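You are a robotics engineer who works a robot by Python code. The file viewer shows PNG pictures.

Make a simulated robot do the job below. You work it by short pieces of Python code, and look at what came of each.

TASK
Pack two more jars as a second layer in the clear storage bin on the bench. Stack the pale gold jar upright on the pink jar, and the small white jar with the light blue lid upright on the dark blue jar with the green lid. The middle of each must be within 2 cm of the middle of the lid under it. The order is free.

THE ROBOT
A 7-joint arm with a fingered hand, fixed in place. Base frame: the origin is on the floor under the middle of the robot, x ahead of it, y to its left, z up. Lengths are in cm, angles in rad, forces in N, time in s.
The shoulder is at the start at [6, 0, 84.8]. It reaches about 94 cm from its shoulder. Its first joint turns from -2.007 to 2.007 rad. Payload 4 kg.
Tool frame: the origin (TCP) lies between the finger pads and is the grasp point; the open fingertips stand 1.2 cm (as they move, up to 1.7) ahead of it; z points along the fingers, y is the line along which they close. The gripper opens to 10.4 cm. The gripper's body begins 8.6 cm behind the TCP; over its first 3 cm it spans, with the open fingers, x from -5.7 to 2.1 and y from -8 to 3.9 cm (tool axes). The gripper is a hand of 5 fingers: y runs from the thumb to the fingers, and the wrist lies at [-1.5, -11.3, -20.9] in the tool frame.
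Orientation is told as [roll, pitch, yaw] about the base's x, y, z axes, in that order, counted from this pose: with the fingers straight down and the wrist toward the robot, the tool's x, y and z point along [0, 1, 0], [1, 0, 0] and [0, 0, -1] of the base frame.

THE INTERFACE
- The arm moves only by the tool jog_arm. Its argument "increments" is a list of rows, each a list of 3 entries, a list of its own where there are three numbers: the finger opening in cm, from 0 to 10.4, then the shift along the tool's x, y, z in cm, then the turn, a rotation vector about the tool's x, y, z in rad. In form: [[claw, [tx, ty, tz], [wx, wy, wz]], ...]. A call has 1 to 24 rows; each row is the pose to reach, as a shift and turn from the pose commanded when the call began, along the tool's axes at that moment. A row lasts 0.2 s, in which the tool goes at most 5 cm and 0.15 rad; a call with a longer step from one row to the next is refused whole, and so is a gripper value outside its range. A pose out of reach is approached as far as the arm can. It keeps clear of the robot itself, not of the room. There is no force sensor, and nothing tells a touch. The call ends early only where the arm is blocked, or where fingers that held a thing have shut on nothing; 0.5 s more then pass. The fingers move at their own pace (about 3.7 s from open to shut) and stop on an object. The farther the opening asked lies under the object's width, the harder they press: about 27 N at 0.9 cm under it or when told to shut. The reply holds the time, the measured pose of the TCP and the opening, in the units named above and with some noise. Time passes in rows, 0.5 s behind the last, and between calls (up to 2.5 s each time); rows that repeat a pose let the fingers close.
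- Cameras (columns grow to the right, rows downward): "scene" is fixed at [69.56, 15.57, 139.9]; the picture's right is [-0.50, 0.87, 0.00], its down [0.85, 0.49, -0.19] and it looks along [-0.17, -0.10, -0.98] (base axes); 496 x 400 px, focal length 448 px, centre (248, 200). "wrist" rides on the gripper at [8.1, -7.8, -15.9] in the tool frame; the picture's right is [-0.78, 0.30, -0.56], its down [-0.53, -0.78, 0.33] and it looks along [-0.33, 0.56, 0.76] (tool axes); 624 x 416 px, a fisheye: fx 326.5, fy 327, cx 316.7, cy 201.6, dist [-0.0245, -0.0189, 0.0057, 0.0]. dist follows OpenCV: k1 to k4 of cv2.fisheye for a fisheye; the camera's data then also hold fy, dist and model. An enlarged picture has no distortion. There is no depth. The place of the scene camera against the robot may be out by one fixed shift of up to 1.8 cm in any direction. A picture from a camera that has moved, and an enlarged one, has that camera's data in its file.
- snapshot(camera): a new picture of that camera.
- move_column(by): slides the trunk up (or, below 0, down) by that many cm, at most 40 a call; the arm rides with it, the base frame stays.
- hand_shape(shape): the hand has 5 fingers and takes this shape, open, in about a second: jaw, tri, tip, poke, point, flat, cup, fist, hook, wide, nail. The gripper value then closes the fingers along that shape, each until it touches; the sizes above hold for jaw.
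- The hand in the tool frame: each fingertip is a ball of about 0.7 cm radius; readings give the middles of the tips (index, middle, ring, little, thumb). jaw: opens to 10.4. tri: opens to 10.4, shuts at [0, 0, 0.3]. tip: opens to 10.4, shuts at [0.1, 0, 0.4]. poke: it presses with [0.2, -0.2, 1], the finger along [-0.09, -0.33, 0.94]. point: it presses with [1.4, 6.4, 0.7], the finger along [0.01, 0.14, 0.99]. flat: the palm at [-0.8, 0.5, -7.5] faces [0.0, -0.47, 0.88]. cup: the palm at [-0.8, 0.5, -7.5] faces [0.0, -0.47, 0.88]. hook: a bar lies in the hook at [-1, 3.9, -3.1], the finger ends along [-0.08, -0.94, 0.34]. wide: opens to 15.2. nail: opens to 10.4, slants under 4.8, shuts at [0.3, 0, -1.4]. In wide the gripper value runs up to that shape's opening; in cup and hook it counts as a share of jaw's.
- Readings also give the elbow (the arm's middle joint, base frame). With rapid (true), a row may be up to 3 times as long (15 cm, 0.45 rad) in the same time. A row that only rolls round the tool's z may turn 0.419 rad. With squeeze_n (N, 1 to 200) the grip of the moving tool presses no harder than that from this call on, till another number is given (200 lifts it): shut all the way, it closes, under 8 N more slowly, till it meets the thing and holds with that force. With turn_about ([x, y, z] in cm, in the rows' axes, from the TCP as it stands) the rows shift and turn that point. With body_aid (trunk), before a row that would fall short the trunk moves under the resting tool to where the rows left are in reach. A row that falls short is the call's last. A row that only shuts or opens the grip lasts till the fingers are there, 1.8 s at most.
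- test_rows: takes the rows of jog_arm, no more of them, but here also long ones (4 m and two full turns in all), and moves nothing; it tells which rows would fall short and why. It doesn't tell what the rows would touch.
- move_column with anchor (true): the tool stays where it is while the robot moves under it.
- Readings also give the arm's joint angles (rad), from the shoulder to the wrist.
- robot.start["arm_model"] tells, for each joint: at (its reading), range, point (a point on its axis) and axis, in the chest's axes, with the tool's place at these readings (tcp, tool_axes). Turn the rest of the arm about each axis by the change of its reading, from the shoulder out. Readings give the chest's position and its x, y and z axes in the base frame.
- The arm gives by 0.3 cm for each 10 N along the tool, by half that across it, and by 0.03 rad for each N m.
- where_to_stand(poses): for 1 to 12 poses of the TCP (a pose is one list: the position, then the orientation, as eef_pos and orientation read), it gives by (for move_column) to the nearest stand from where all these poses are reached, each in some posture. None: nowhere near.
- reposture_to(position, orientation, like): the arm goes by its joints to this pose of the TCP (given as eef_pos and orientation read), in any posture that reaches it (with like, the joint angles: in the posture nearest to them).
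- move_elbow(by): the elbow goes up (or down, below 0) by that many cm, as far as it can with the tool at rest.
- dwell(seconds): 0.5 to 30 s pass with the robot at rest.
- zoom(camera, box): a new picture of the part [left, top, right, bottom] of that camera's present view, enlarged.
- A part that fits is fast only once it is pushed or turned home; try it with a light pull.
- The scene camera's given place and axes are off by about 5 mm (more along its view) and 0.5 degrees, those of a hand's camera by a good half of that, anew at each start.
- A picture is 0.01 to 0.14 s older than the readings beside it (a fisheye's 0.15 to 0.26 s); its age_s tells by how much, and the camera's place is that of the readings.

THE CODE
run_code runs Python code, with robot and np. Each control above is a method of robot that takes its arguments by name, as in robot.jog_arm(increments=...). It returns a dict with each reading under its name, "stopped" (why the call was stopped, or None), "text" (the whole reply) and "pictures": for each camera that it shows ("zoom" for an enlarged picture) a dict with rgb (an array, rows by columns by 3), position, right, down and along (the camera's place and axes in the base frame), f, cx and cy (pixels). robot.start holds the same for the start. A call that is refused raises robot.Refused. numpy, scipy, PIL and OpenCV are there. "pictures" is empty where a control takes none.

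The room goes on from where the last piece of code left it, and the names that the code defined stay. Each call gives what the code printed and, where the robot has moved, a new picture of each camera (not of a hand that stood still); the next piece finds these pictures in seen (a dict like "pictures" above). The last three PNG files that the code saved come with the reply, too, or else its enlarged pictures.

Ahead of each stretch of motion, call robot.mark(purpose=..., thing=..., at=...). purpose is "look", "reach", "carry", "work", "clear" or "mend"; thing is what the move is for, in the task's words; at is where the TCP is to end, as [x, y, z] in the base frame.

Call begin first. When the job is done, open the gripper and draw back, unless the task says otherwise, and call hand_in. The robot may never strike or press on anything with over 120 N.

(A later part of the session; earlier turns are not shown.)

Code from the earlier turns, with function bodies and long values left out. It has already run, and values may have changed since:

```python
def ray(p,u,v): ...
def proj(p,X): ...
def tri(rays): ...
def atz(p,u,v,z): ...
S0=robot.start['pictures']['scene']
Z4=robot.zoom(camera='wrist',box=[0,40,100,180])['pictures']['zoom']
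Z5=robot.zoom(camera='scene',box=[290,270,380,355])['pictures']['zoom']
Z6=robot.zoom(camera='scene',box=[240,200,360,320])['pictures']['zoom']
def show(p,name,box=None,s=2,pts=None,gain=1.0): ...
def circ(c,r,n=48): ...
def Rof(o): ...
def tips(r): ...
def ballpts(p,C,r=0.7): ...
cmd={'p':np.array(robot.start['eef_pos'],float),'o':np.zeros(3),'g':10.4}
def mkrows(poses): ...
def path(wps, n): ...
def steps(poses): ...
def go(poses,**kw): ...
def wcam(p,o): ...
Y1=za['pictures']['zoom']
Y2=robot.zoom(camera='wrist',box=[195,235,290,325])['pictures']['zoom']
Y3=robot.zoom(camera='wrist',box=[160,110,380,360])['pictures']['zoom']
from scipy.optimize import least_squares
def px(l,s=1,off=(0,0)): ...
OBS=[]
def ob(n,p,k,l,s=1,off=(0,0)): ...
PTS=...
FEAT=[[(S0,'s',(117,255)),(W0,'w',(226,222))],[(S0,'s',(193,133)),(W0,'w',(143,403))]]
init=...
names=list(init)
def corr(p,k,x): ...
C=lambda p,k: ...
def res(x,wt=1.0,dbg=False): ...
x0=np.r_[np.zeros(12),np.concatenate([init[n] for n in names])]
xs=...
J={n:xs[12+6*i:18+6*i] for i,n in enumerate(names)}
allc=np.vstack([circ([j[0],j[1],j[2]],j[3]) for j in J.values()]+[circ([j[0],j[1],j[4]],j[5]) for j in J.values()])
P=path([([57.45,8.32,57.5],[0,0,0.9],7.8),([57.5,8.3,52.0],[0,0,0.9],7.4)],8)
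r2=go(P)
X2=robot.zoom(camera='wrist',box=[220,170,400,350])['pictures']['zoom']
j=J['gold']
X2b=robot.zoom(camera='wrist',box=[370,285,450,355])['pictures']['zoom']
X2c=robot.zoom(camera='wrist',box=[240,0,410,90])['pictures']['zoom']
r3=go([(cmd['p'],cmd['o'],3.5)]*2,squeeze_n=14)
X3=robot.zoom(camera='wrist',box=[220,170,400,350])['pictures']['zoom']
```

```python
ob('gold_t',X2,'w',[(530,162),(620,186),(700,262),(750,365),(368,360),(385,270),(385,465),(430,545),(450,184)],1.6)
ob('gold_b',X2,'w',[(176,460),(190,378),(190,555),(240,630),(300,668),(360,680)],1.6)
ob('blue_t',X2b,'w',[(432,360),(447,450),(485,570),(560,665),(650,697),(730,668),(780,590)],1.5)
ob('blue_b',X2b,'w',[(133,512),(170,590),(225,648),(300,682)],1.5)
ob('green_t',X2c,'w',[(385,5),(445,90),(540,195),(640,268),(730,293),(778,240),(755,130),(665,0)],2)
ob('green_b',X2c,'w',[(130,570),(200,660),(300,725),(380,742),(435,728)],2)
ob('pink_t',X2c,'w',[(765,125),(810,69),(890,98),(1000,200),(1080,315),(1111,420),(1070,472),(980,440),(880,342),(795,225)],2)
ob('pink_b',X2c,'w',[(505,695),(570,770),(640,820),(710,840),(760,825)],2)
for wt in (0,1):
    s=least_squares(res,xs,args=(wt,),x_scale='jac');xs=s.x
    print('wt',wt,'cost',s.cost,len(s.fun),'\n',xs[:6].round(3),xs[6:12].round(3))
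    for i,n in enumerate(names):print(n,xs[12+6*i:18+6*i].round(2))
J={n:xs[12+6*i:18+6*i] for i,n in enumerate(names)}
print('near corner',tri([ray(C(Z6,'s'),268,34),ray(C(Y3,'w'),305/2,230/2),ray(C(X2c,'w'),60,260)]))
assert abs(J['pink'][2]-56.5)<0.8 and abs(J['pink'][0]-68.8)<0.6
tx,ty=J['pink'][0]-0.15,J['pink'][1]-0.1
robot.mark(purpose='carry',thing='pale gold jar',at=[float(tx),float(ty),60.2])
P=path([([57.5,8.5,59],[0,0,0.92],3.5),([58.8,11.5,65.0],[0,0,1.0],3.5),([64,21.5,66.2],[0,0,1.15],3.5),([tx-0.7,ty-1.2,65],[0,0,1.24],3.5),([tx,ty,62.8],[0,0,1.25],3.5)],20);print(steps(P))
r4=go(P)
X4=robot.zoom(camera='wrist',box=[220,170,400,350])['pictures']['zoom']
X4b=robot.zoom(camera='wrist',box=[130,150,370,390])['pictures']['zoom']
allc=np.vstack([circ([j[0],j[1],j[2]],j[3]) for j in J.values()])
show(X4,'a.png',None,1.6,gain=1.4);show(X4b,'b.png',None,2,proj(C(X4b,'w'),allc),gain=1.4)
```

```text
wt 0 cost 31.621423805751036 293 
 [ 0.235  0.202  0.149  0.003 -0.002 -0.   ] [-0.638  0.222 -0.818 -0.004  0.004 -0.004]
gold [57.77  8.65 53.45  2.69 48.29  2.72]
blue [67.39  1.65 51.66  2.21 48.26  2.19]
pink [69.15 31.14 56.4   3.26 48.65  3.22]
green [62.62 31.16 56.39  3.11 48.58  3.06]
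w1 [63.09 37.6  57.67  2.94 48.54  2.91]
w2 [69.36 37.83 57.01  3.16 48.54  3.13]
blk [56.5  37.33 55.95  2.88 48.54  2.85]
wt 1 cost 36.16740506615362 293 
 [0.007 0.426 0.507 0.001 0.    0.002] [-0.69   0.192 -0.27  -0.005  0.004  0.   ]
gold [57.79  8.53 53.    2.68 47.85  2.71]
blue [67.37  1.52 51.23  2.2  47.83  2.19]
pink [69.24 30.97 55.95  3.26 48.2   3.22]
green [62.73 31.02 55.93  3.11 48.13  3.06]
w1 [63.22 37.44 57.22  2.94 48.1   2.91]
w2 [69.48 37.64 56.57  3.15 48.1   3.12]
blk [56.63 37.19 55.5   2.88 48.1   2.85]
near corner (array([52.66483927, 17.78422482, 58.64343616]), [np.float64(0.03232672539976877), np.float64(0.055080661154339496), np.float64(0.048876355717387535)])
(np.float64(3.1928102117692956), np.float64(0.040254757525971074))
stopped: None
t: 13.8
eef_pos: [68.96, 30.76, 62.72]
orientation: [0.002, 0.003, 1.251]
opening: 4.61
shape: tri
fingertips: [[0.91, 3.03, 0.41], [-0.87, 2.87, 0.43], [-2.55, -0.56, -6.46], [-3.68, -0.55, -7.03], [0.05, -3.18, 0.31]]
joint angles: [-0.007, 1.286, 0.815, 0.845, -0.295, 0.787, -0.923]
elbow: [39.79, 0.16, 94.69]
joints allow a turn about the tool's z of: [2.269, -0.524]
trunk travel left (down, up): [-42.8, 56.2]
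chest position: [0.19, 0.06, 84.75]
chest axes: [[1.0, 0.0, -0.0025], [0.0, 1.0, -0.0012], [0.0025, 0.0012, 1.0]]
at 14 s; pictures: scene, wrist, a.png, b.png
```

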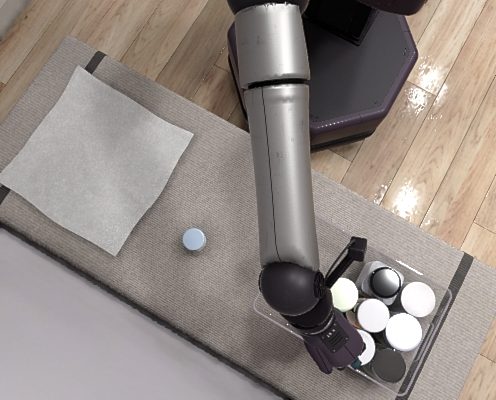

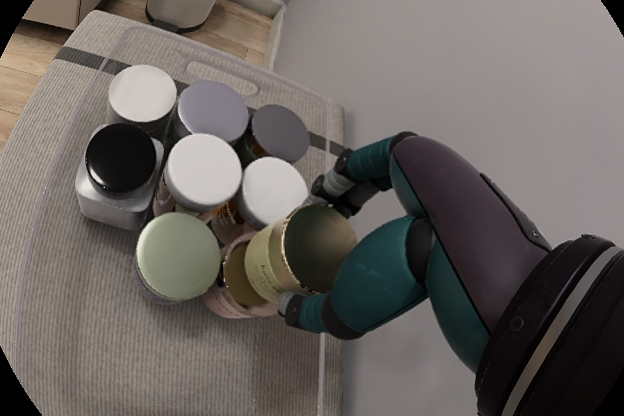

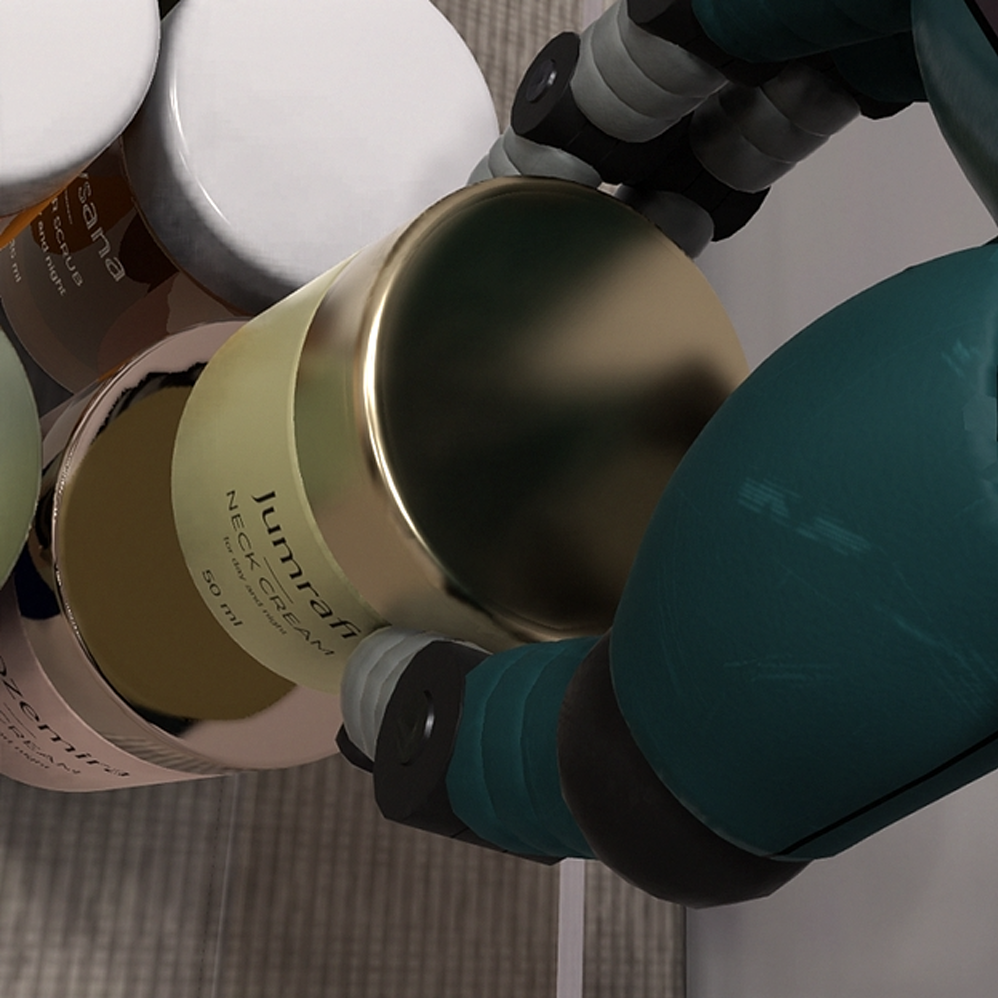

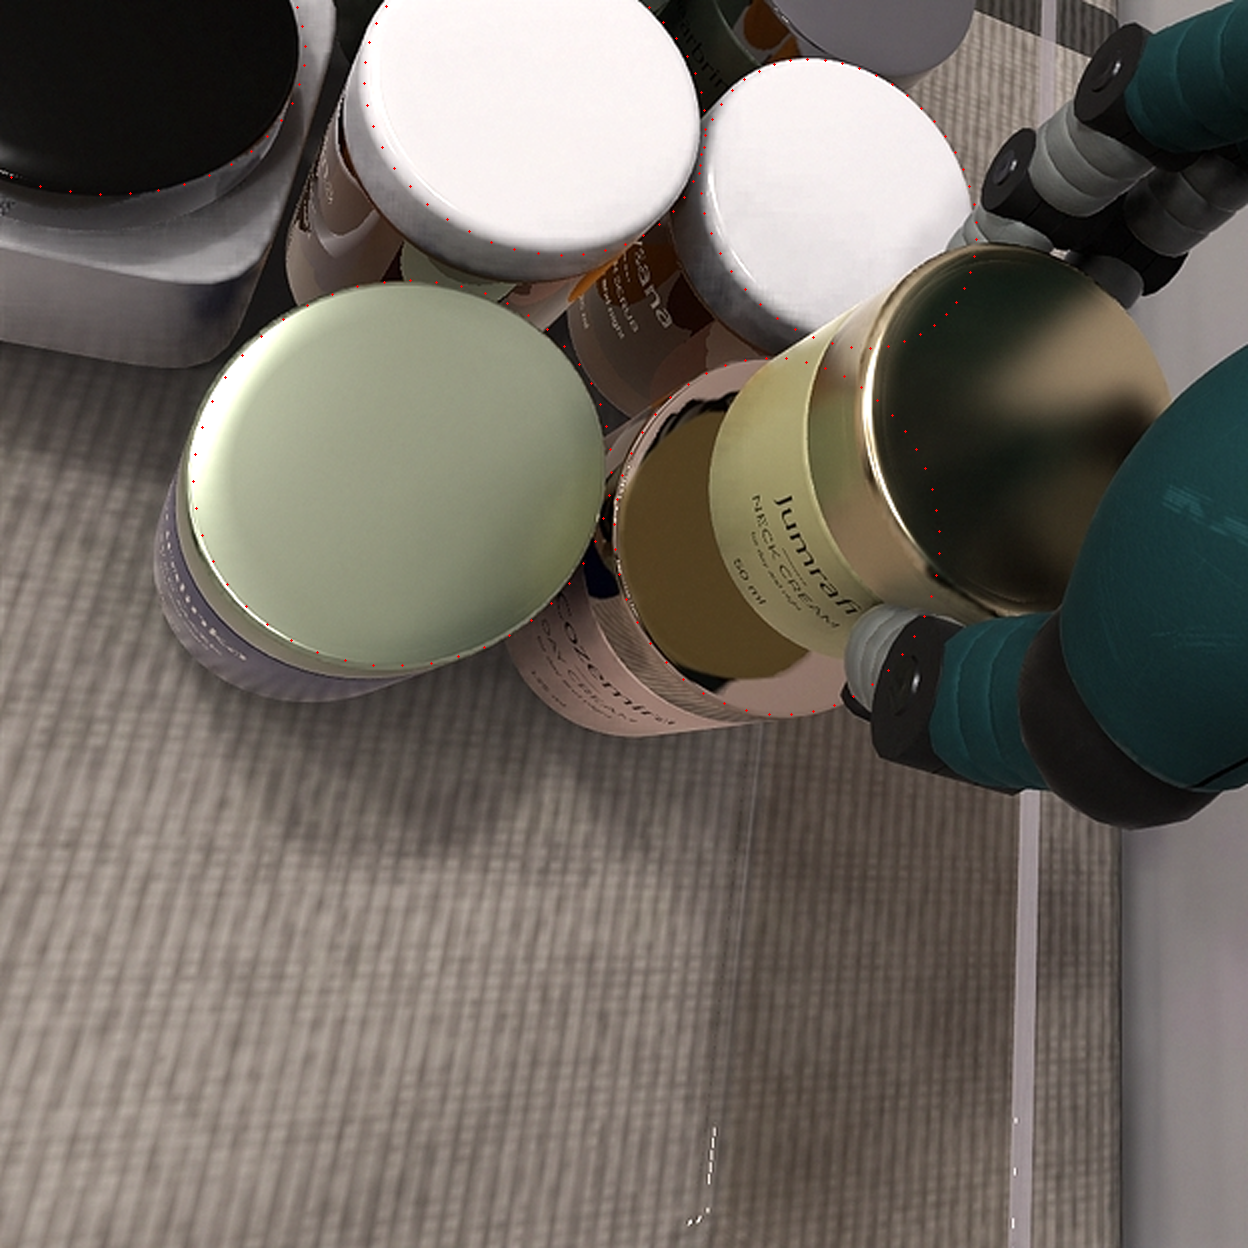

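```python
def fitc(p,k,pts,r,g):
    q=C(p,k)
    def f(c): return [ (np.linalg.norm(atz(q,u,v,c[2])[:2]-c[:2])-r) for u,v in pts]
    s=least_squares(f,g);return s.x.round(2),np.abs(s.fun).max().round(2)
def fitstack(p,k,sets,g):
    q=C(p,k)
    def f(c): return np.concatenate([[np.linalg.norm(atz(q,u,v,c[2+i])[:2]-c[:2])-r for u,v in pts] for i,(pts,r) in enumerate(sets)])
    s=least_squares(f,g);return s.x.round(2),np.abs(s.fun).max().round(2)
top=px([(530,177),(620,198),(700,275),(746,365),(363,380),(382,285),(382,480),(425,560),(450,197)],1.6)
bot=px([(171,480),(182,410),(198,585),(260,657),(320,690)],1.6)
mir=px([(60,545),(78,470),(100,660),(160,712),(240,718)],1.6)
print(fitstack(X4,'w',[(top,2.68),(bot,2.71),(mir,2.71)],[69,30.7,63.6,58.5,53.5]))
ob('green_t',X4b,'w',[(188,470),(215,380),(290,310),(400,281),(500,305),(580,380),(605,470),(570,580),(480,650),(380,668),(280,635),(210,560)],2)
ob('pink_t',X4,'w',[(52,545),(75,445),(140,355),(230,320),(75,640),(140,727),(250,770),(320,758)],1.6)
ob('w1_t',X4b,'w',[(362,60),(385,155),(450,225),(550,255),(650,222),(700,120),(670,30)],2)
ob('w2_t',X4b,'w',[(700,160),(735,85),(810,58),(900,88),(960,170),(730,260),(790,320)],2)
s=least_squares(res,xs,args=(1,),x_scale='jac');xs=s.x
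print(s.cost,xs[:6].round(3),xs[6:12].round(3))
for i,n in enumerate(names):print(n,xs[12+6*i:18+6*i].round(2))
J={n:xs[12+6*i:18+6*i] for i,n in enumerate(names)}
print(fitstack(X4,'w',[(top,J['gold'][3]),(bot,J['gold'][5]),(mir,J['gold'][5])],[69,30.7,63.6,58.5,53.5]))
print('rim',[atz(C(X4b,'w'),u/2,v/2,58.7).round(2) for u,v in((1020,800),(1040,800),(1010,1240))])
print(cmd)
```

```text
(array([69.25, 31.1 , 63.88, 58.82, 54.48]), np.float64(0.07))
42.93348468067138 [ 0.013  0.442  0.507  0.002 -0.     0.002] [-0.732  0.121 -0.229 -0.006  0.004 -0.001]
gold [57.78  8.52 53.01  2.68 47.88  2.71]
blue [67.36  1.52 51.24  2.2  47.85  2.19]
pink [69.21 30.93 55.96  3.26 48.22  3.21]
green [62.67 30.97 55.96  3.1  48.16  3.05]
w1 [63.16 37.42 57.25  2.93 48.13  2.9 ]
w2 [69.46 37.69 56.56  3.13 48.13  3.1 ]
blk [56.6  37.16 55.52  2.88 48.13  2.85]
(array([69.26, 31.1 , 63.87, 58.8 , 54.45]), np.float64(0.07))
rim [array([72.74, 26.47, 58.7 ]), array([73.16, 26.49, 58.7 ]), array([72.79, 20.47, 58.7 ])]
{'p': array([69.09430517, 30.86833065, 62.8       ]), 'o': array([0.  , 0.  , 1.25]), 'g': 3.5}
at 14 s; pictures: none, as the robot has not moved
```

```python
robot.mark(purpose='carry',thing='pale gold jar',at=[68.95,30.65,60.35])
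P=path([([68.95,30.65,60.35],[0,0,1.25],3.5)],6)
r5=go(P)
X5=robot.zoom(camera='wrist',box=[220,170,400,350])['pictures']['zoom']
X5b=robot.zoom(camera='wrist',box=[225,225,305,315])['pictures']['zoom']
show(X5,'a.png',None,1.6,gain=1.4);show(X5b,'b.png',None,1.6,gain=1.4)
```

```text
stopped: None
t: 15.5
eef_pos: [68.92, 30.6, 60.37]
orientation: [0.002, 0.003, 1.251]
opening: 4.58
shape: tri
fingertips: [[0.91, 3.03, 0.41], [-0.87, 2.87, 0.43], [-2.51, -0.44, -6.55], [-3.68, -0.55, -7.03], [0.15, -3.23, 0.28]]
joint angles: [-0.002, 1.319, 0.81, 0.857, -0.298, 0.75, -0.942]
elbow: [39.77, -0.04, 93.6]
joints allow a turn about the tool's z of: [2.269, -0.524]
trunk travel left (down, up): [-42.8, 56.2]
chest position: [0.19, 0.06, 84.75]
chest axes: [[1.0, 0.0, -0.0024], [0.0, 1.0, -0.0012], [0.0024, 0.0012, 1.0]]
at 16 s; pictures: scene, wrist, a.png, b.png
```

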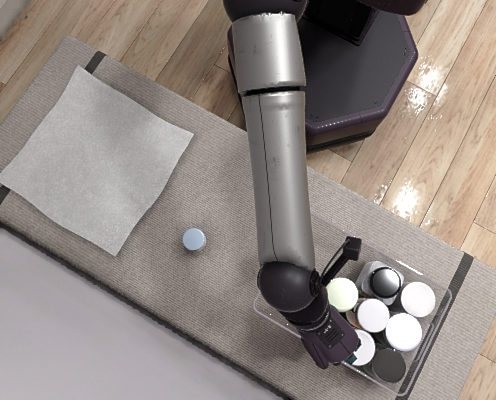

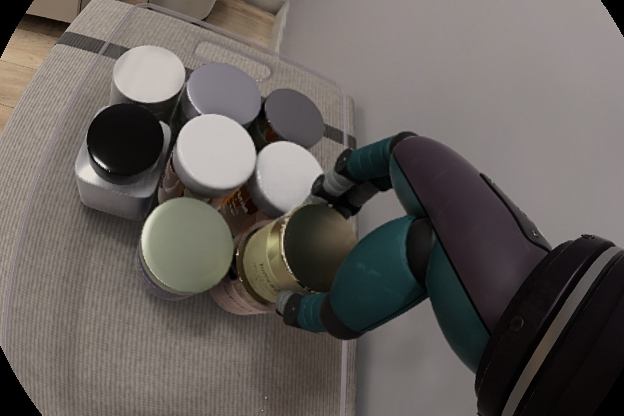

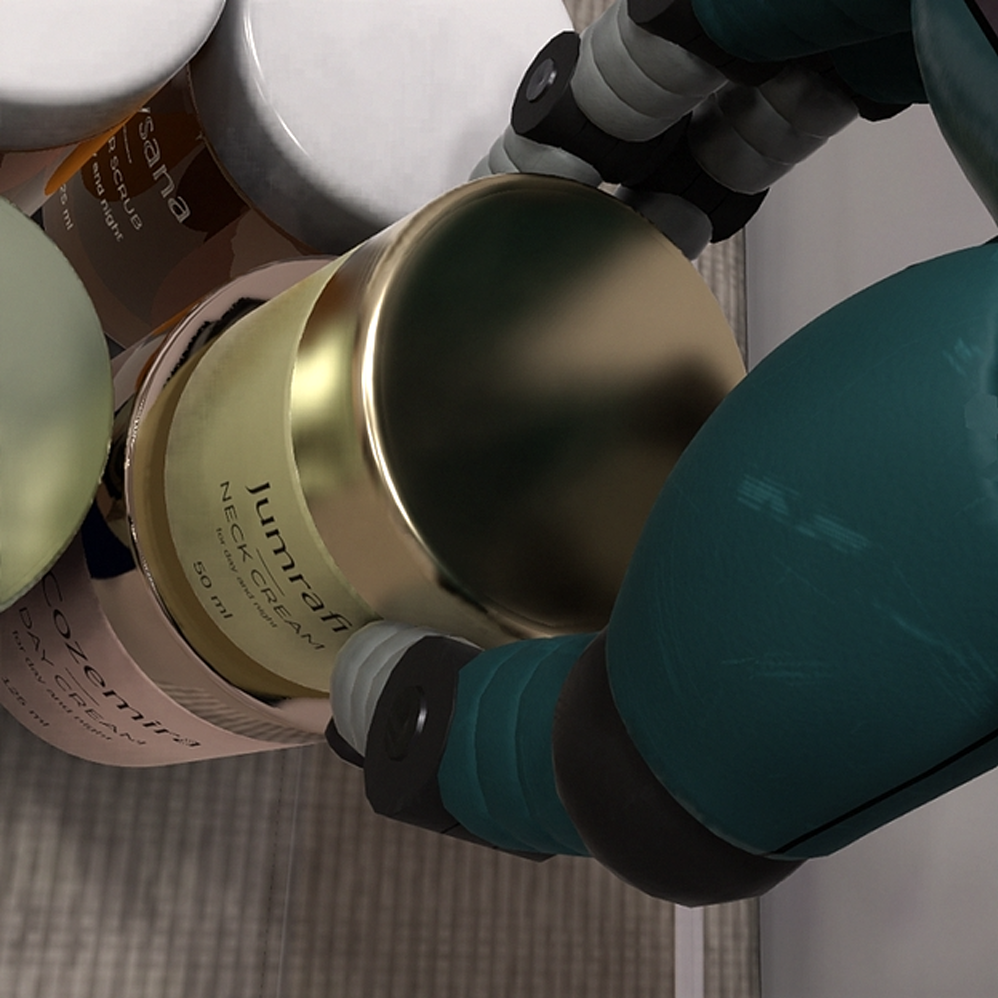

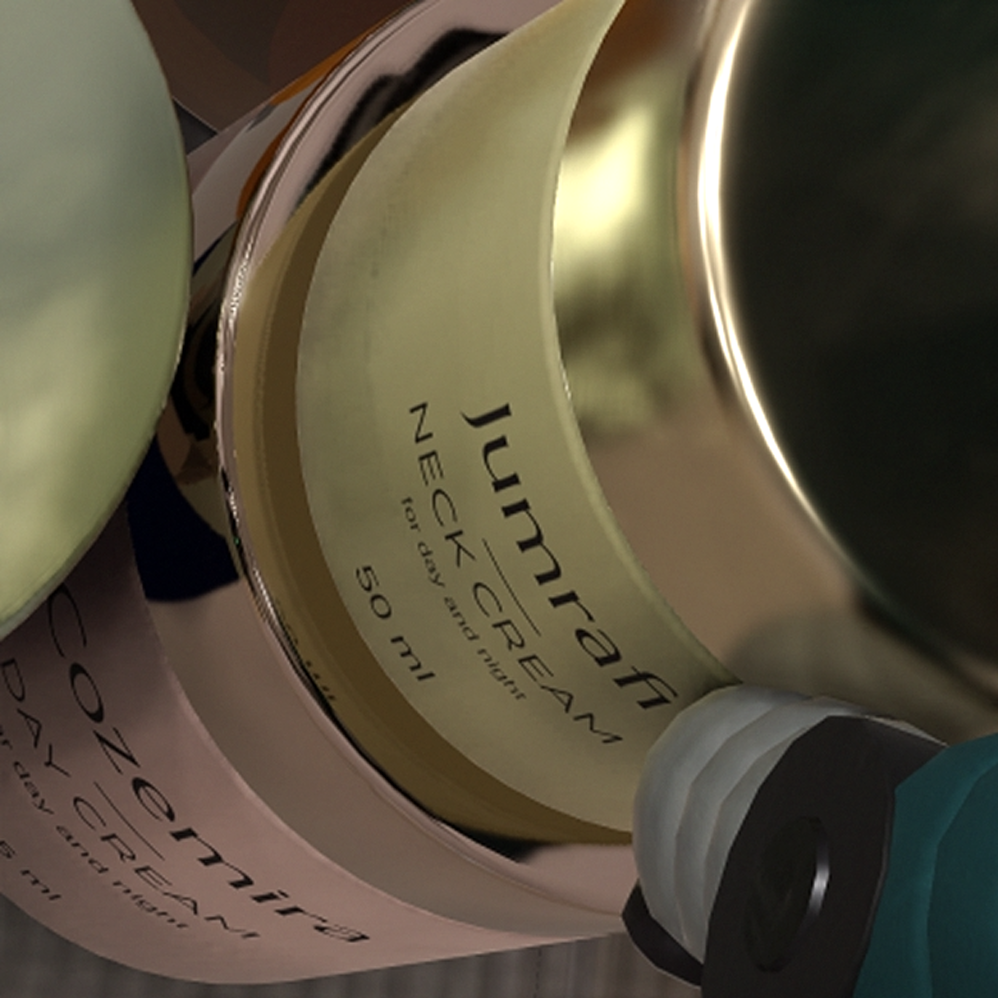

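```python
robot.mark(purpose='clear',thing='pale gold jar',at=[68.95,30.65,64.5])
r6=go([(cmd['p'],cmd['o'],6.8)])
X6=robot.zoom(camera='wrist',box=[220,170,400,350])['pictures']['zoom']
show(X6,'a.png',None,1.6,gain=1.4)
print('bench far edge',[atz(C(S0,'s'),u,v,47.8).round(1) for u,v in((150,316),(30,243),(280,392))])
print(robot.test_rows(increments=mkrows([([68.95,30.65,65],[0,0,1.25],6.8),([67.8,16,65.5],[0,0,0.6],6.8),([67.3,1.5,58],[0,0,-0.1],6.8),([67.3,1.5,50.3],[0,0,-0.1],6.8),([67,3,62],[0,0,-0.2],6.8),([64.5,18,64],[0,0,-0.6],6.8),([62.5,30.8,63],[0,0,-0.95],6.8),([62.5,30.8,58.5],[0,0,-0.95],6.8),([62.5,30.8,70],[0,0,-0.95],6.8)]))['text'])
```

```text
stopped: None
t: 16.9
eef_pos: [68.92, 30.61, 60.36]
orientation: [0.002, 0.001, 1.249]
opening: 6.67
shape: tri
fingertips: [[0.9, 4.13, 0.35], [-0.94, 4.07, 0.34], [-2.51, -0.66, -5.58], [-3.63, -0.88, -6.21], [0.06, -4.24, 0.34]]
joint angles: [-0.002, 1.319, 0.81, 0.857, -0.298, 0.75, -0.942]
elbow: [39.77, -0.04, 93.6]
joints allow a turn about the tool's z of: [2.269, -0.524]
trunk travel left (down, up): [-42.8, 56.2]
chest position: [0.18, 0.06, 84.75]
chest axes: [[1.0, 0.0, -0.0023], [0.0, 1.0, -0.0011], [0.0023, 0.0011, 1.0]]
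bench far edge [array([84.8,  1.3, 47.8]), array([ 84.7, -27.8,  47.8]), array([84.3, 30.8, 47.8])]
every row is in reach
fingertips at the last pose, as now bent (base frame): [[65.5, 28.0, 69.6], [64.1, 26.9, 69.6], [60.0, 29.9, 75.6], [59.0, 29.4, 76.2], [60.0, 34.2, 69.7]]
at 17 s; pictures: scene, wrist, a.png
```

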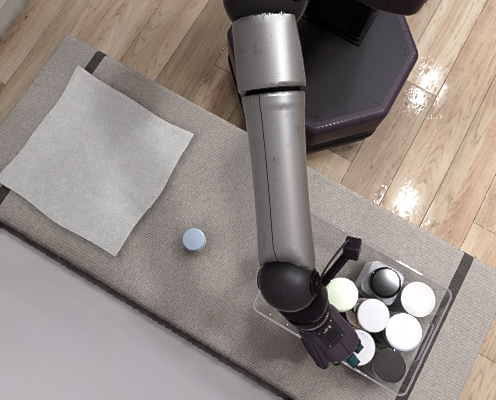

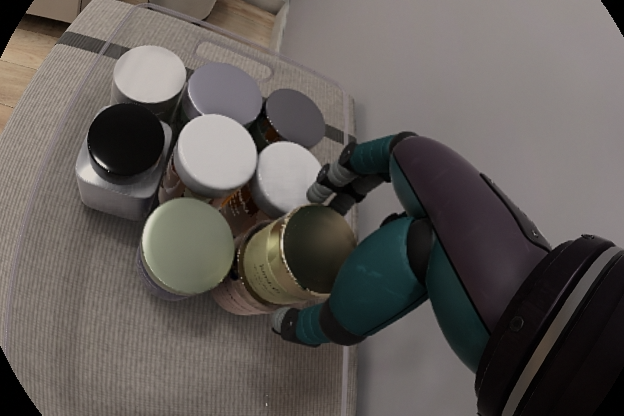

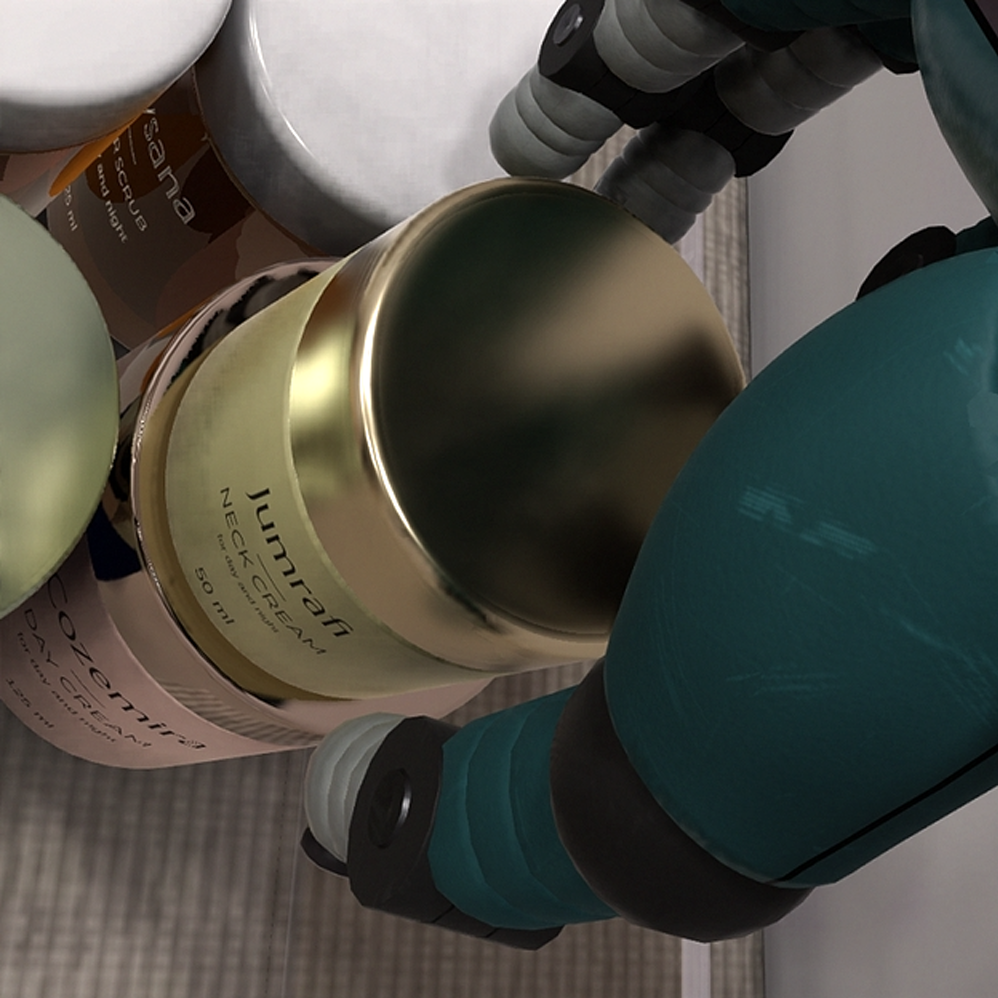

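```python
r=go(path([([68.95,30.65,64.5],[0,0,1.25],6.8)],4))
assert r['stopped'] is None
robot.mark(purpose='reach',thing='small white jar with the light blue lid',at=[67.25,1.45,50.4])
P=path([([68.6,25,65.3],[0,0,0.98],6.8),([67.8,13,64.3],[0,0,0.4],6.8),([67.3,3.5,60.2],[0,0,0.0],6.8),([67.25,1.45,55.0],[0,0,-0.05],6.8)],19);print(steps(P))
r7=go(P)
X7=robot.zoom(camera='wrist',box=[210,170,390,350])['pictures']['zoom']
j=J['blue']
show(X7,'a.png',None,1.6,np.vstack([proj(C(X7,'w'),np.vstack([circ(j[:3],j[3]),circ([j[0],j[1],j[4]],j[5])])),ballpts(C(X7,'w'),tips(r7))]),gain=1.4)
Z8=robot.zoom(camera='scene',box=[290,270,380,355])['pictures']['zoom']
show(Z8,'b.png',None,2,proj(C(Z8,'s'),np.vstack([circ(J['green'][:3],J['green'][3]),circ(J['pink'][:3],J['pink'][3]),circ(J['pink'][:3]+[0,0,5.4],2.68)])))
```

```text
stopped: None
t: 18.2
eef_pos: [68.9, 30.49, 64.54]
orientation: [0.002, 0.003, 1.249]
opening: 6.67
shape: tri
fingertips: [[0.9, 4.13, 0.35], [-0.94, 4.07, 0.34], [-2.51, -0.66, -5.58], [-3.63, -0.88, -6.21], [0.06, -4.24, 0.34]]
joint angles: [0.002, 1.25, 0.815, 0.864, -0.284, 0.803, -0.915]
elbow: [39.31, -0.14, 95.6]
joints allow a turn about the tool's z of: [2.269, -0.524]
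trunk travel left (down, up): [-42.8, 56.2]
chest position: [0.17, 0.06, 84.75]
chest axes: [[1.0, 0.0, -0.0023], [0.0, 1.0, -0.0011], [0.0023, 0.0011, 1.0]]
(np.float64(2.922985049302285), np.float64(0.1314189402344359))
stopped: None
t: 22.3
eef_pos: [67.13, 1.32, 55.18]
orientation: [-0.005, 0.001, -0.05]
opening: 6.67
shape: tri
fingertips: [[0.9, 4.13, 0.35], [-0.94, 4.07, 0.34], [-2.51, -0.66, -5.58], [-3.63, -0.88, -6.21], [0.06, -4.24, 0.34]]
joint angles: [-0.058, 0.977, -0.066, 1.536, -0.038, -0.016, 0.126]
elbow: [34.87, 1.65, 104.09]
joints allow a turn about the tool's z of: [2.269, -2.269]
trunk travel left (down, up): [-42.8, 56.2]
chest position: [0.15, 0.02, 84.75]
chest axes: [[1.0, 0.0, -0.002], [0.0, 1.0, -0.0007], [0.002, 0.0007, 1.0]]
at 22 s; pictures: scene, wrist, a.png, b.png
```

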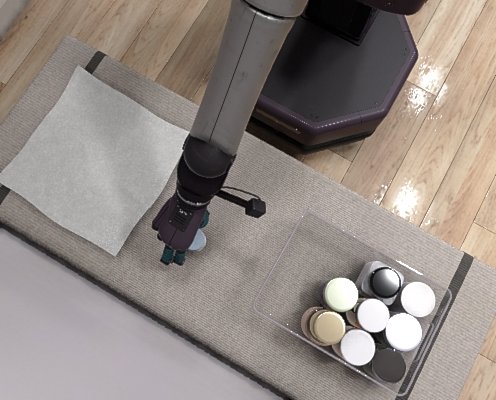

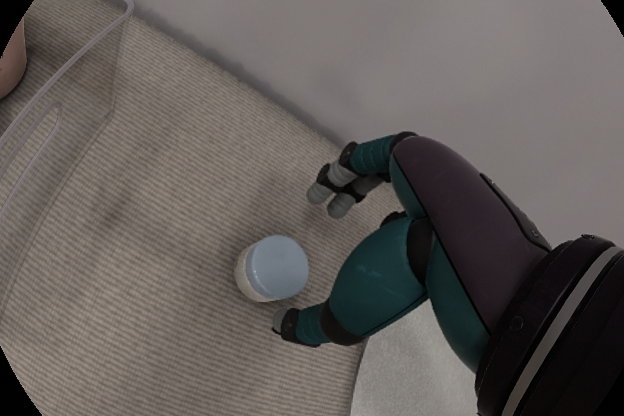

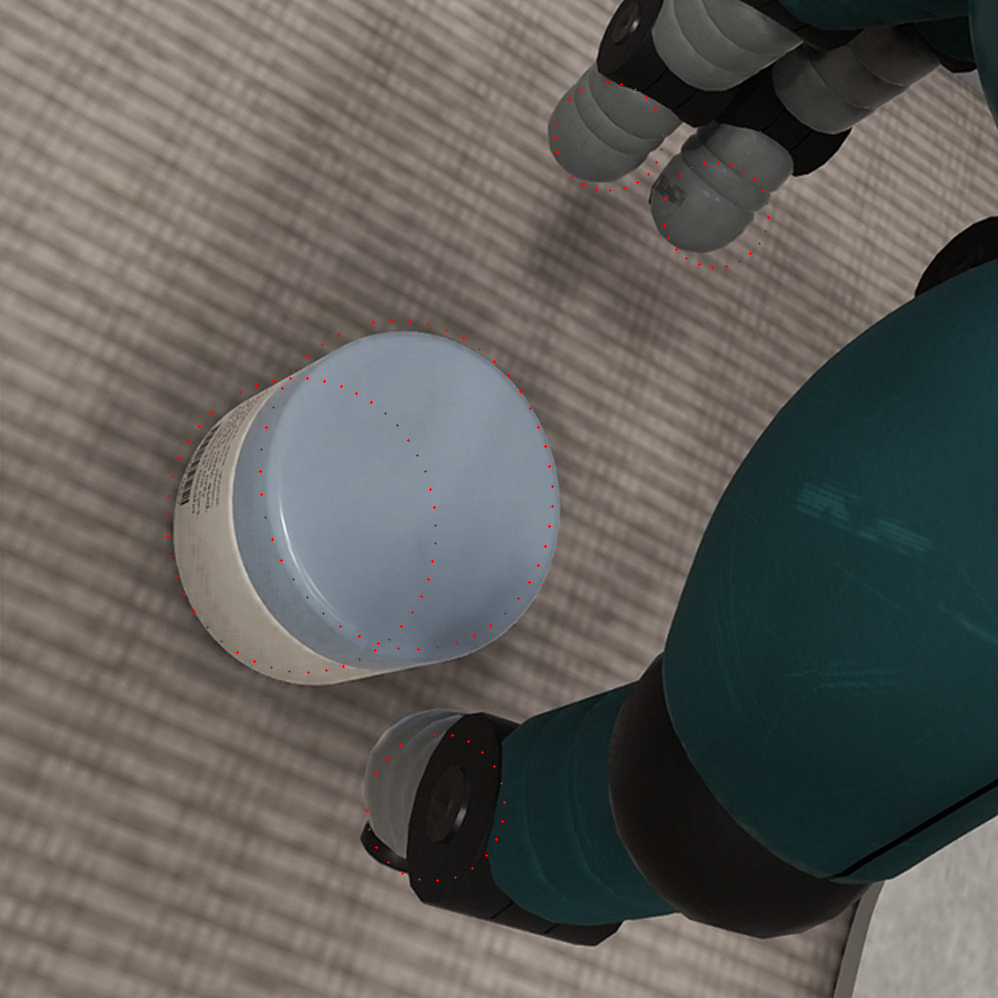

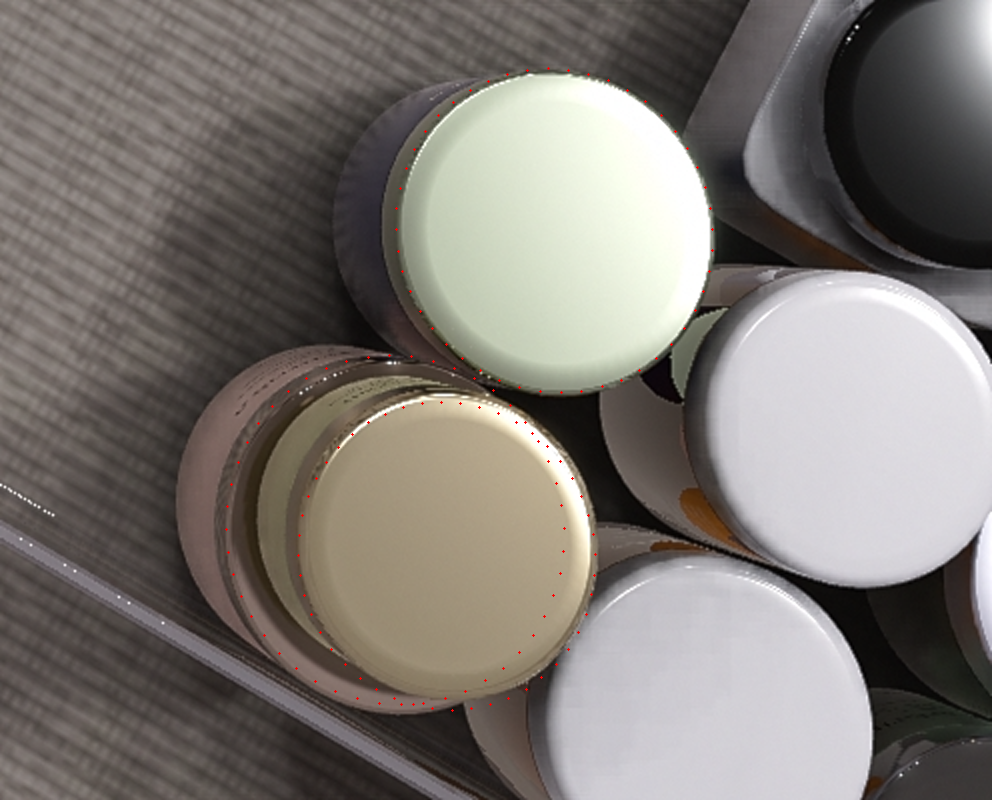

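```python
bt=px([(405,331),(480,356),(540,425),(560,500),(535,595),(470,652),(272,480),(290,400),(340,349),(295,575),(350,635)],1.6)
bb=px([(174,530),(185,590),(230,655),(305,685),(190,460)],1.6)
print(fitstack(X7,'w',[(bt,2.2),(bb,2.19)],[67.2,1.4,51.2,47.9]))
q=C(X7,'w');Pz=np.array([atz(q,u,v,51.3) for u,v in bt])
c=least_squares(lambda c:np.linalg.norm(Pz[:,:2]-c[:2],axis=1)-c[2],[67.2,1.4,2.2]).x;print(c)
off=np.array(r7['eef_pos'])-cmd['p'];print(off)
tgt=np.array([c[0],c[1],50.35])-Rof(cmd['o'])@[-0.1,0.25,0]-off*0.7;print(tgt)
assert np.linalg.norm(tgt[:2]-cmd['p'][:2])<0.6
robot.mark(purpose='reach',thing='small white jar with the light blue lid',at=tgt.round(2).tolist())
r8=go(path([(tgt,cmd['o'],6.4)],6))
assert r8['stopped'] is None
X8=robot.zoom(camera='wrist',box=[220,170,400,350])['pictures']['zoom']
r9=go([(cmd['p'],cmd['o'],2.6)]*2,squeeze_n=10)
X9=robot.zoom(camera='wrist',box=[220,170,400,350])['pictures']['zoom']
show(X8,'a.png',None,1.6,gain=1.4);show(X9,'b.png',None,1.6,gain=1.4)
```

```text
(array([67.31,  1.31, 51.16, 47.67]), np.float64(0.03))
[67.26290561  1.36851405  2.18091326]
[-0.12 -0.13  0.18]
[67.10221597  1.57188387 50.224     ]
stopped: None
t: 23.9
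eef_pos: [66.86, 1.45, 50.25]
orientation: [-0.002, 0.001, -0.049]
opening: 6.33
shape: tri
fingertips: [[0.85, 3.96, 0.41], [-0.88, 4.02, 0.4], [-2.51, -0.66, -5.58], [-3.63, -0.88, -6.21], [-0.02, -4.08, 0.25]]
joint angles: [-0.061, 1.089, -0.072, 1.499, -0.03, -0.087, 0.129]
elbow: [36.99, 1.85, 101.1]
joints allow a turn about the tool's z of: [2.269, -2.094]
trunk travel left (down, up): [-42.8, 56.2]
chest position: [0.16, 0.02, 84.75]
chest axes: [[1.0, 0.0, -0.0021], [0.0, 1.0, -0.0007], [0.0021, 0.0007, 1.0]]
stopped: None
t: 26.2
eef_pos: [66.97, 1.48, 50.24]
orientation: [-0.002, -0.001, -0.05]
opening: 3.68
shape: tri
fingertips: [[0.95, 2.49, 0.42], [-0.91, 2.48, 0.43], [-2.46, -0.49, -6.51], [-3.72, -0.64, -6.98], [0.01, -2.79, 0.25]]
joint angles: [-0.065, 1.089, -0.073, 1.497, -0.028, -0.089, 0.131]
elbow: [37.16, 2.2, 101.09]
joints allow a turn about the tool's z of: [2.269, -2.094]
trunk travel left (down, up): [-42.8, 56.2]
chest position: [0.14, 0.02, 84.75]
chest axes: [[1.0, 0.0, -0.0019], [0.0, 1.0, -0.0007], [0.0019, 0.0007, 1.0]]
at 26 s; pictures: scene, wrist, a.png, b.png
```

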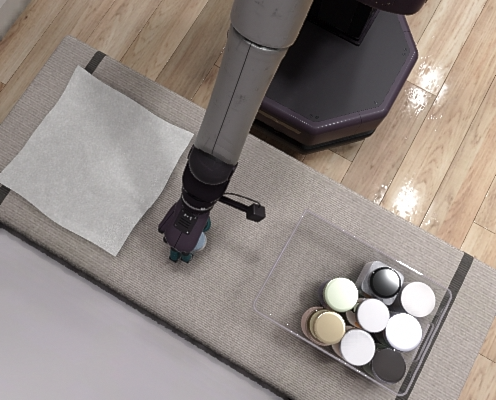

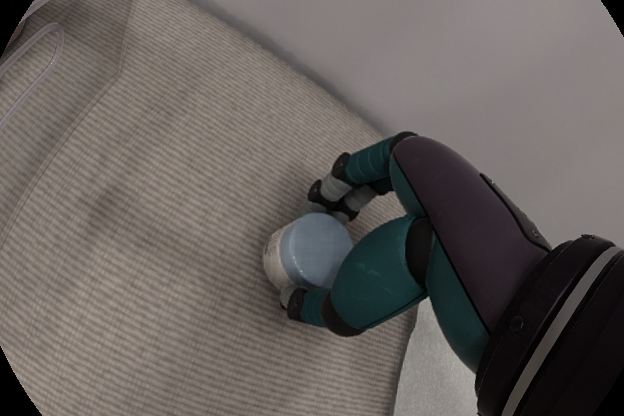

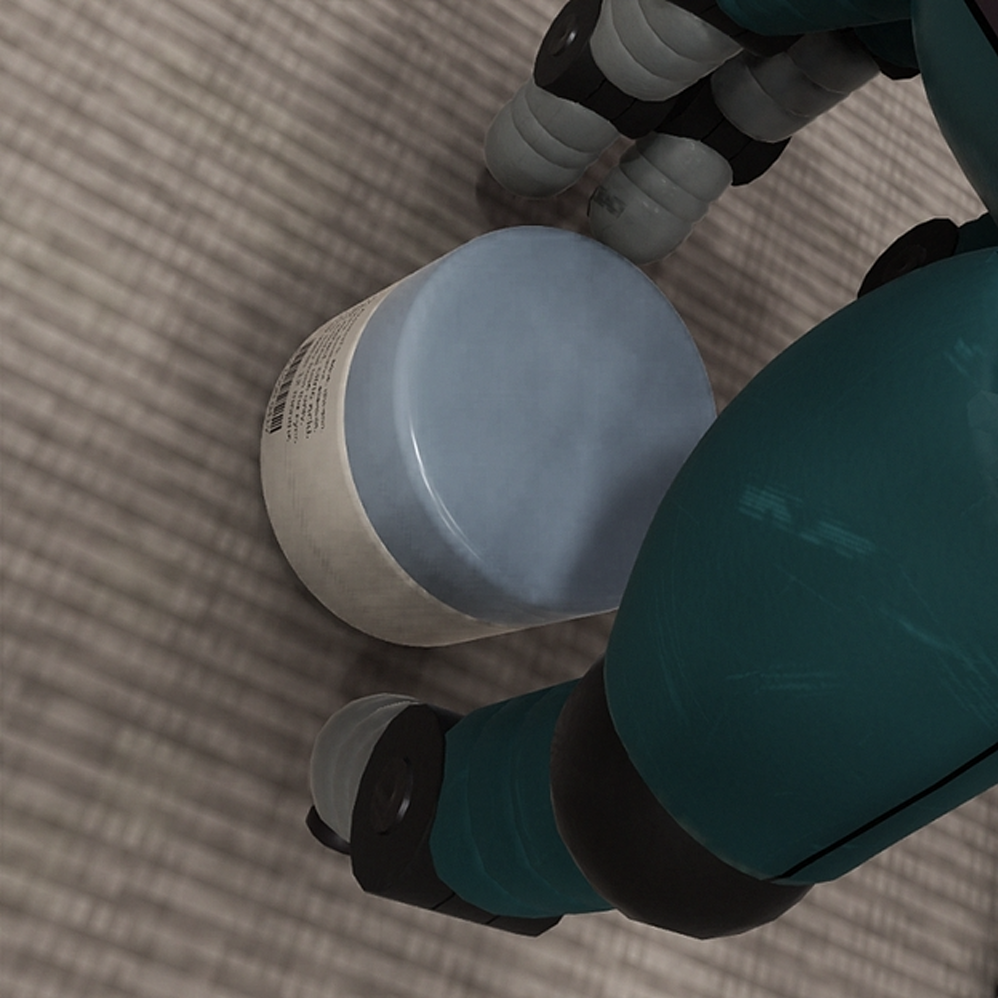

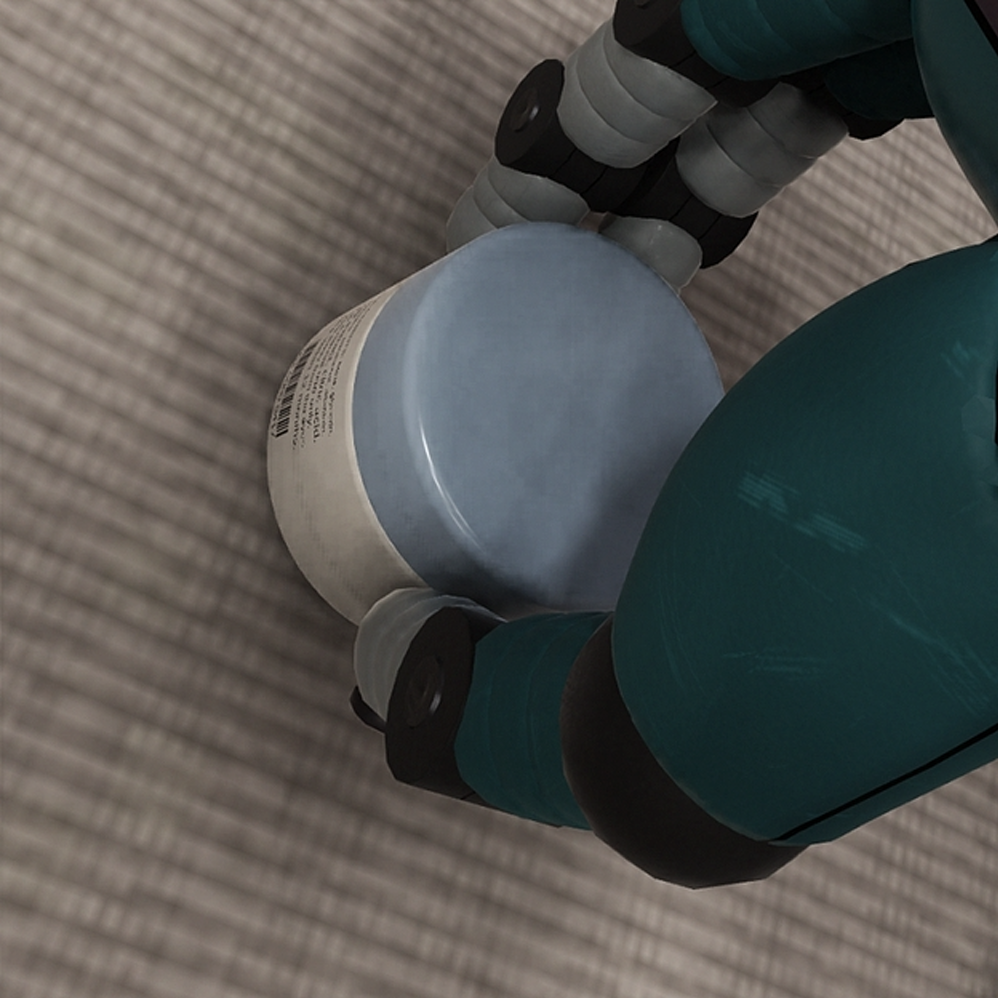

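```python
robot.mark(purpose='carry',thing='small white jar with the light blue lid',at=[62.5,30.75,58.6])
g=2.6
P=path([([67.0,1.9,55],[0,0,-0.1],g),([65.8,7,62.3],[0,0,-0.35],g),([64,17,64.8],[0,0,-0.7],g),([62.6,28.5,64],[0,0,-0.99],g),([62.5,30.75,61.2],[0,0,-1.0],g)],22);print(steps(P))
t=robot.test_rows(increments=mkrows(P))['text'];print(t)
assert 'every row is in reach' in t
r10=go(P)
X10=robot.zoom(camera='wrist',box=[220,170,400,350])['pictures']['zoom']
allc=np.vstack([circ(J[n][:3],J[n][3]) for n in('green','pink','w1','w2','blk')])
show(X10,'a.png',None,1.6,proj(C(X10,'w'),allc),gain=1.4)
Z9=robot.zoom(camera='scene',box=[290,260,390,355])['pictures']['zoom']
show(Z9,'b.png',None,2)
```

```text
(np.float64(2.985717169696957), np.float64(0.0990541356808981))
every row is in reach
fingertips at the last pose, as now bent (base frame): [[64.5, 29.1, 60.8], [63.0, 28.1, 60.8], [60.0, 29.8, 67.7], [59.0, 29.2, 68.2], [60.9, 33.1, 60.9]]
stopped: None
t: 31.0
eef_pos: [62.39, 30.78, 61.11]
orientation: [-0.003, 0.0, -0.998]
opening: 3.6
shape: tri
fingertips: [[0.95, 2.49, 0.42], [-0.91, 2.48, 0.43], [-2.52, -0.41, -6.48], [-3.78, -0.6, -7.13], [0.13, -2.79, 0.3]]
joint angles: [-1.044, 1.332, -0.944, 0.916, 0.291, 1.161, 1.55]
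elbow: [23.28, 29.46, 93.03]
joints allow a turn about the tool's z of: [0.524, -3.316]
trunk travel left (down, up): [-42.8, 56.2]
chest position: [0.28, 0.26, 84.84]
chest axes: [[1.0, 0.0, -0.0017], [0.0, 1.0, -0.0023], [0.0017, 0.0023, 1.0]]
at 31 s; pictures: scene, wrist, a.png, b.png
```

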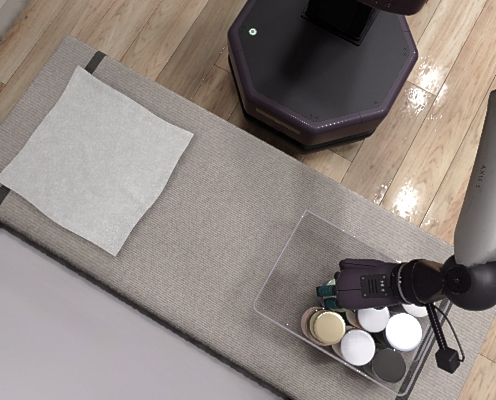

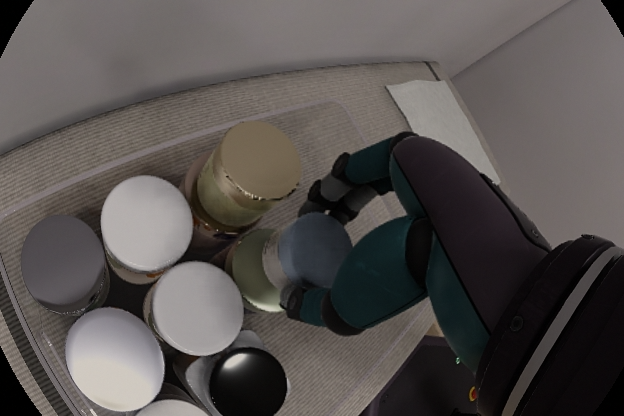

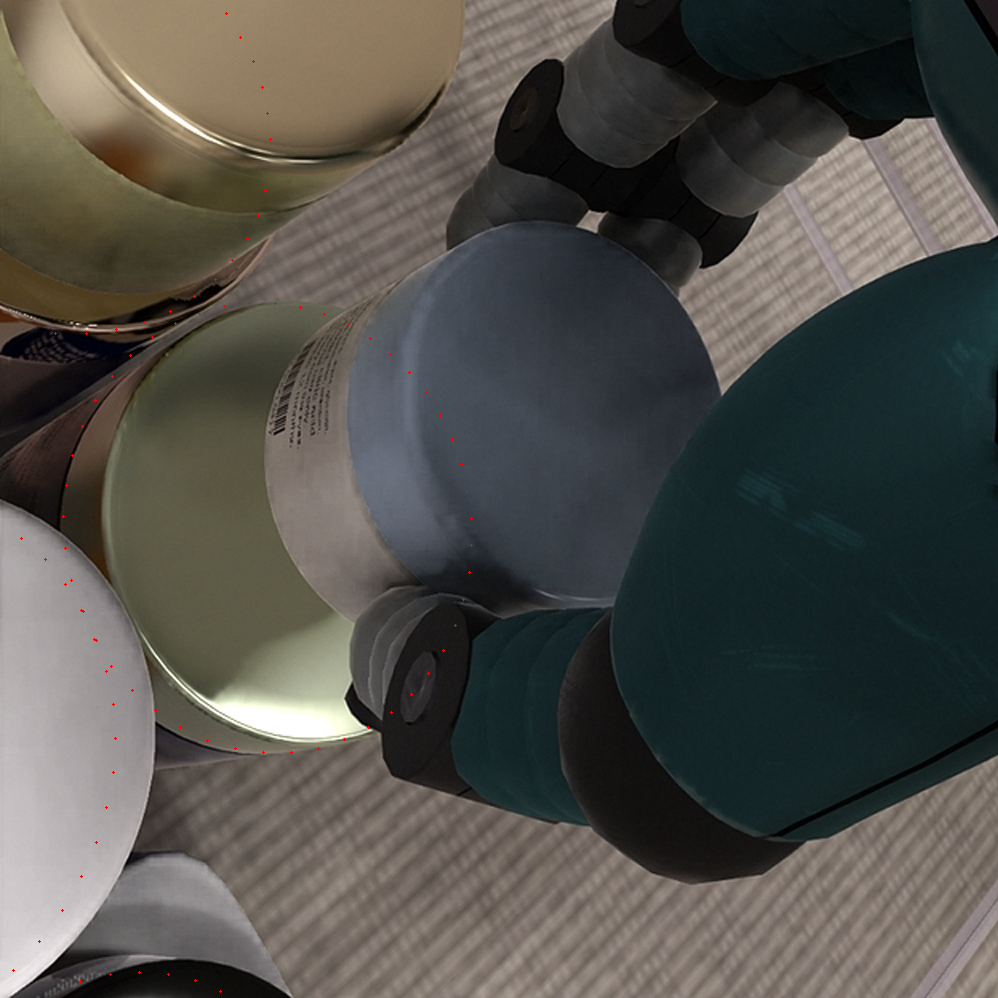

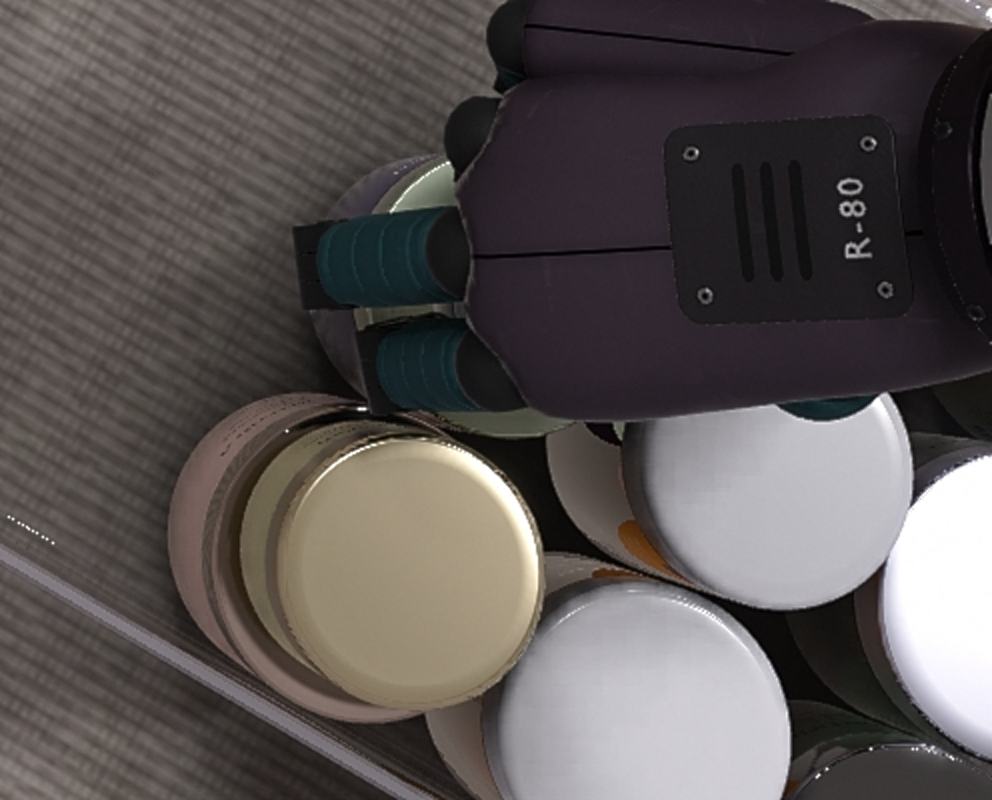

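```python
X10b=robot.zoom(camera='wrist',box=[90,110,330,400])['pictures']['zoom']
show(X10b,'a.png',None,2,proj(C(X10b,'w'),allc),gain=1.4)
gt=px([(280,302),(210,322),(150,375),(112,455),(105,530),(125,610),(170,685),(230,727),(300,742),(360,735)],1.6)
print('green',fitc(X10,'w',gt,3.10,[62.6,31,56]))
bt=px([(545,221),(620,245),(690,315),(720,390),(404,380),(425,290),(470,243),(415,465),(460,545)],1.6)
bb=px([(265,460),(280,385),(280,535),(315,590),(350,617)],1.6)
print('held',fitstack(X10,'w',[(bt,2.2),(bb,2.19)],[62.5,30.8,62,58.6]))
```

```text
green (array([62.45, 30.43, 55.85]), np.float64(0.04))
held (array([62.53, 30.47, 62.39, 59.03]), np.float64(0.03))
at 31 s; pictures: a.png
```

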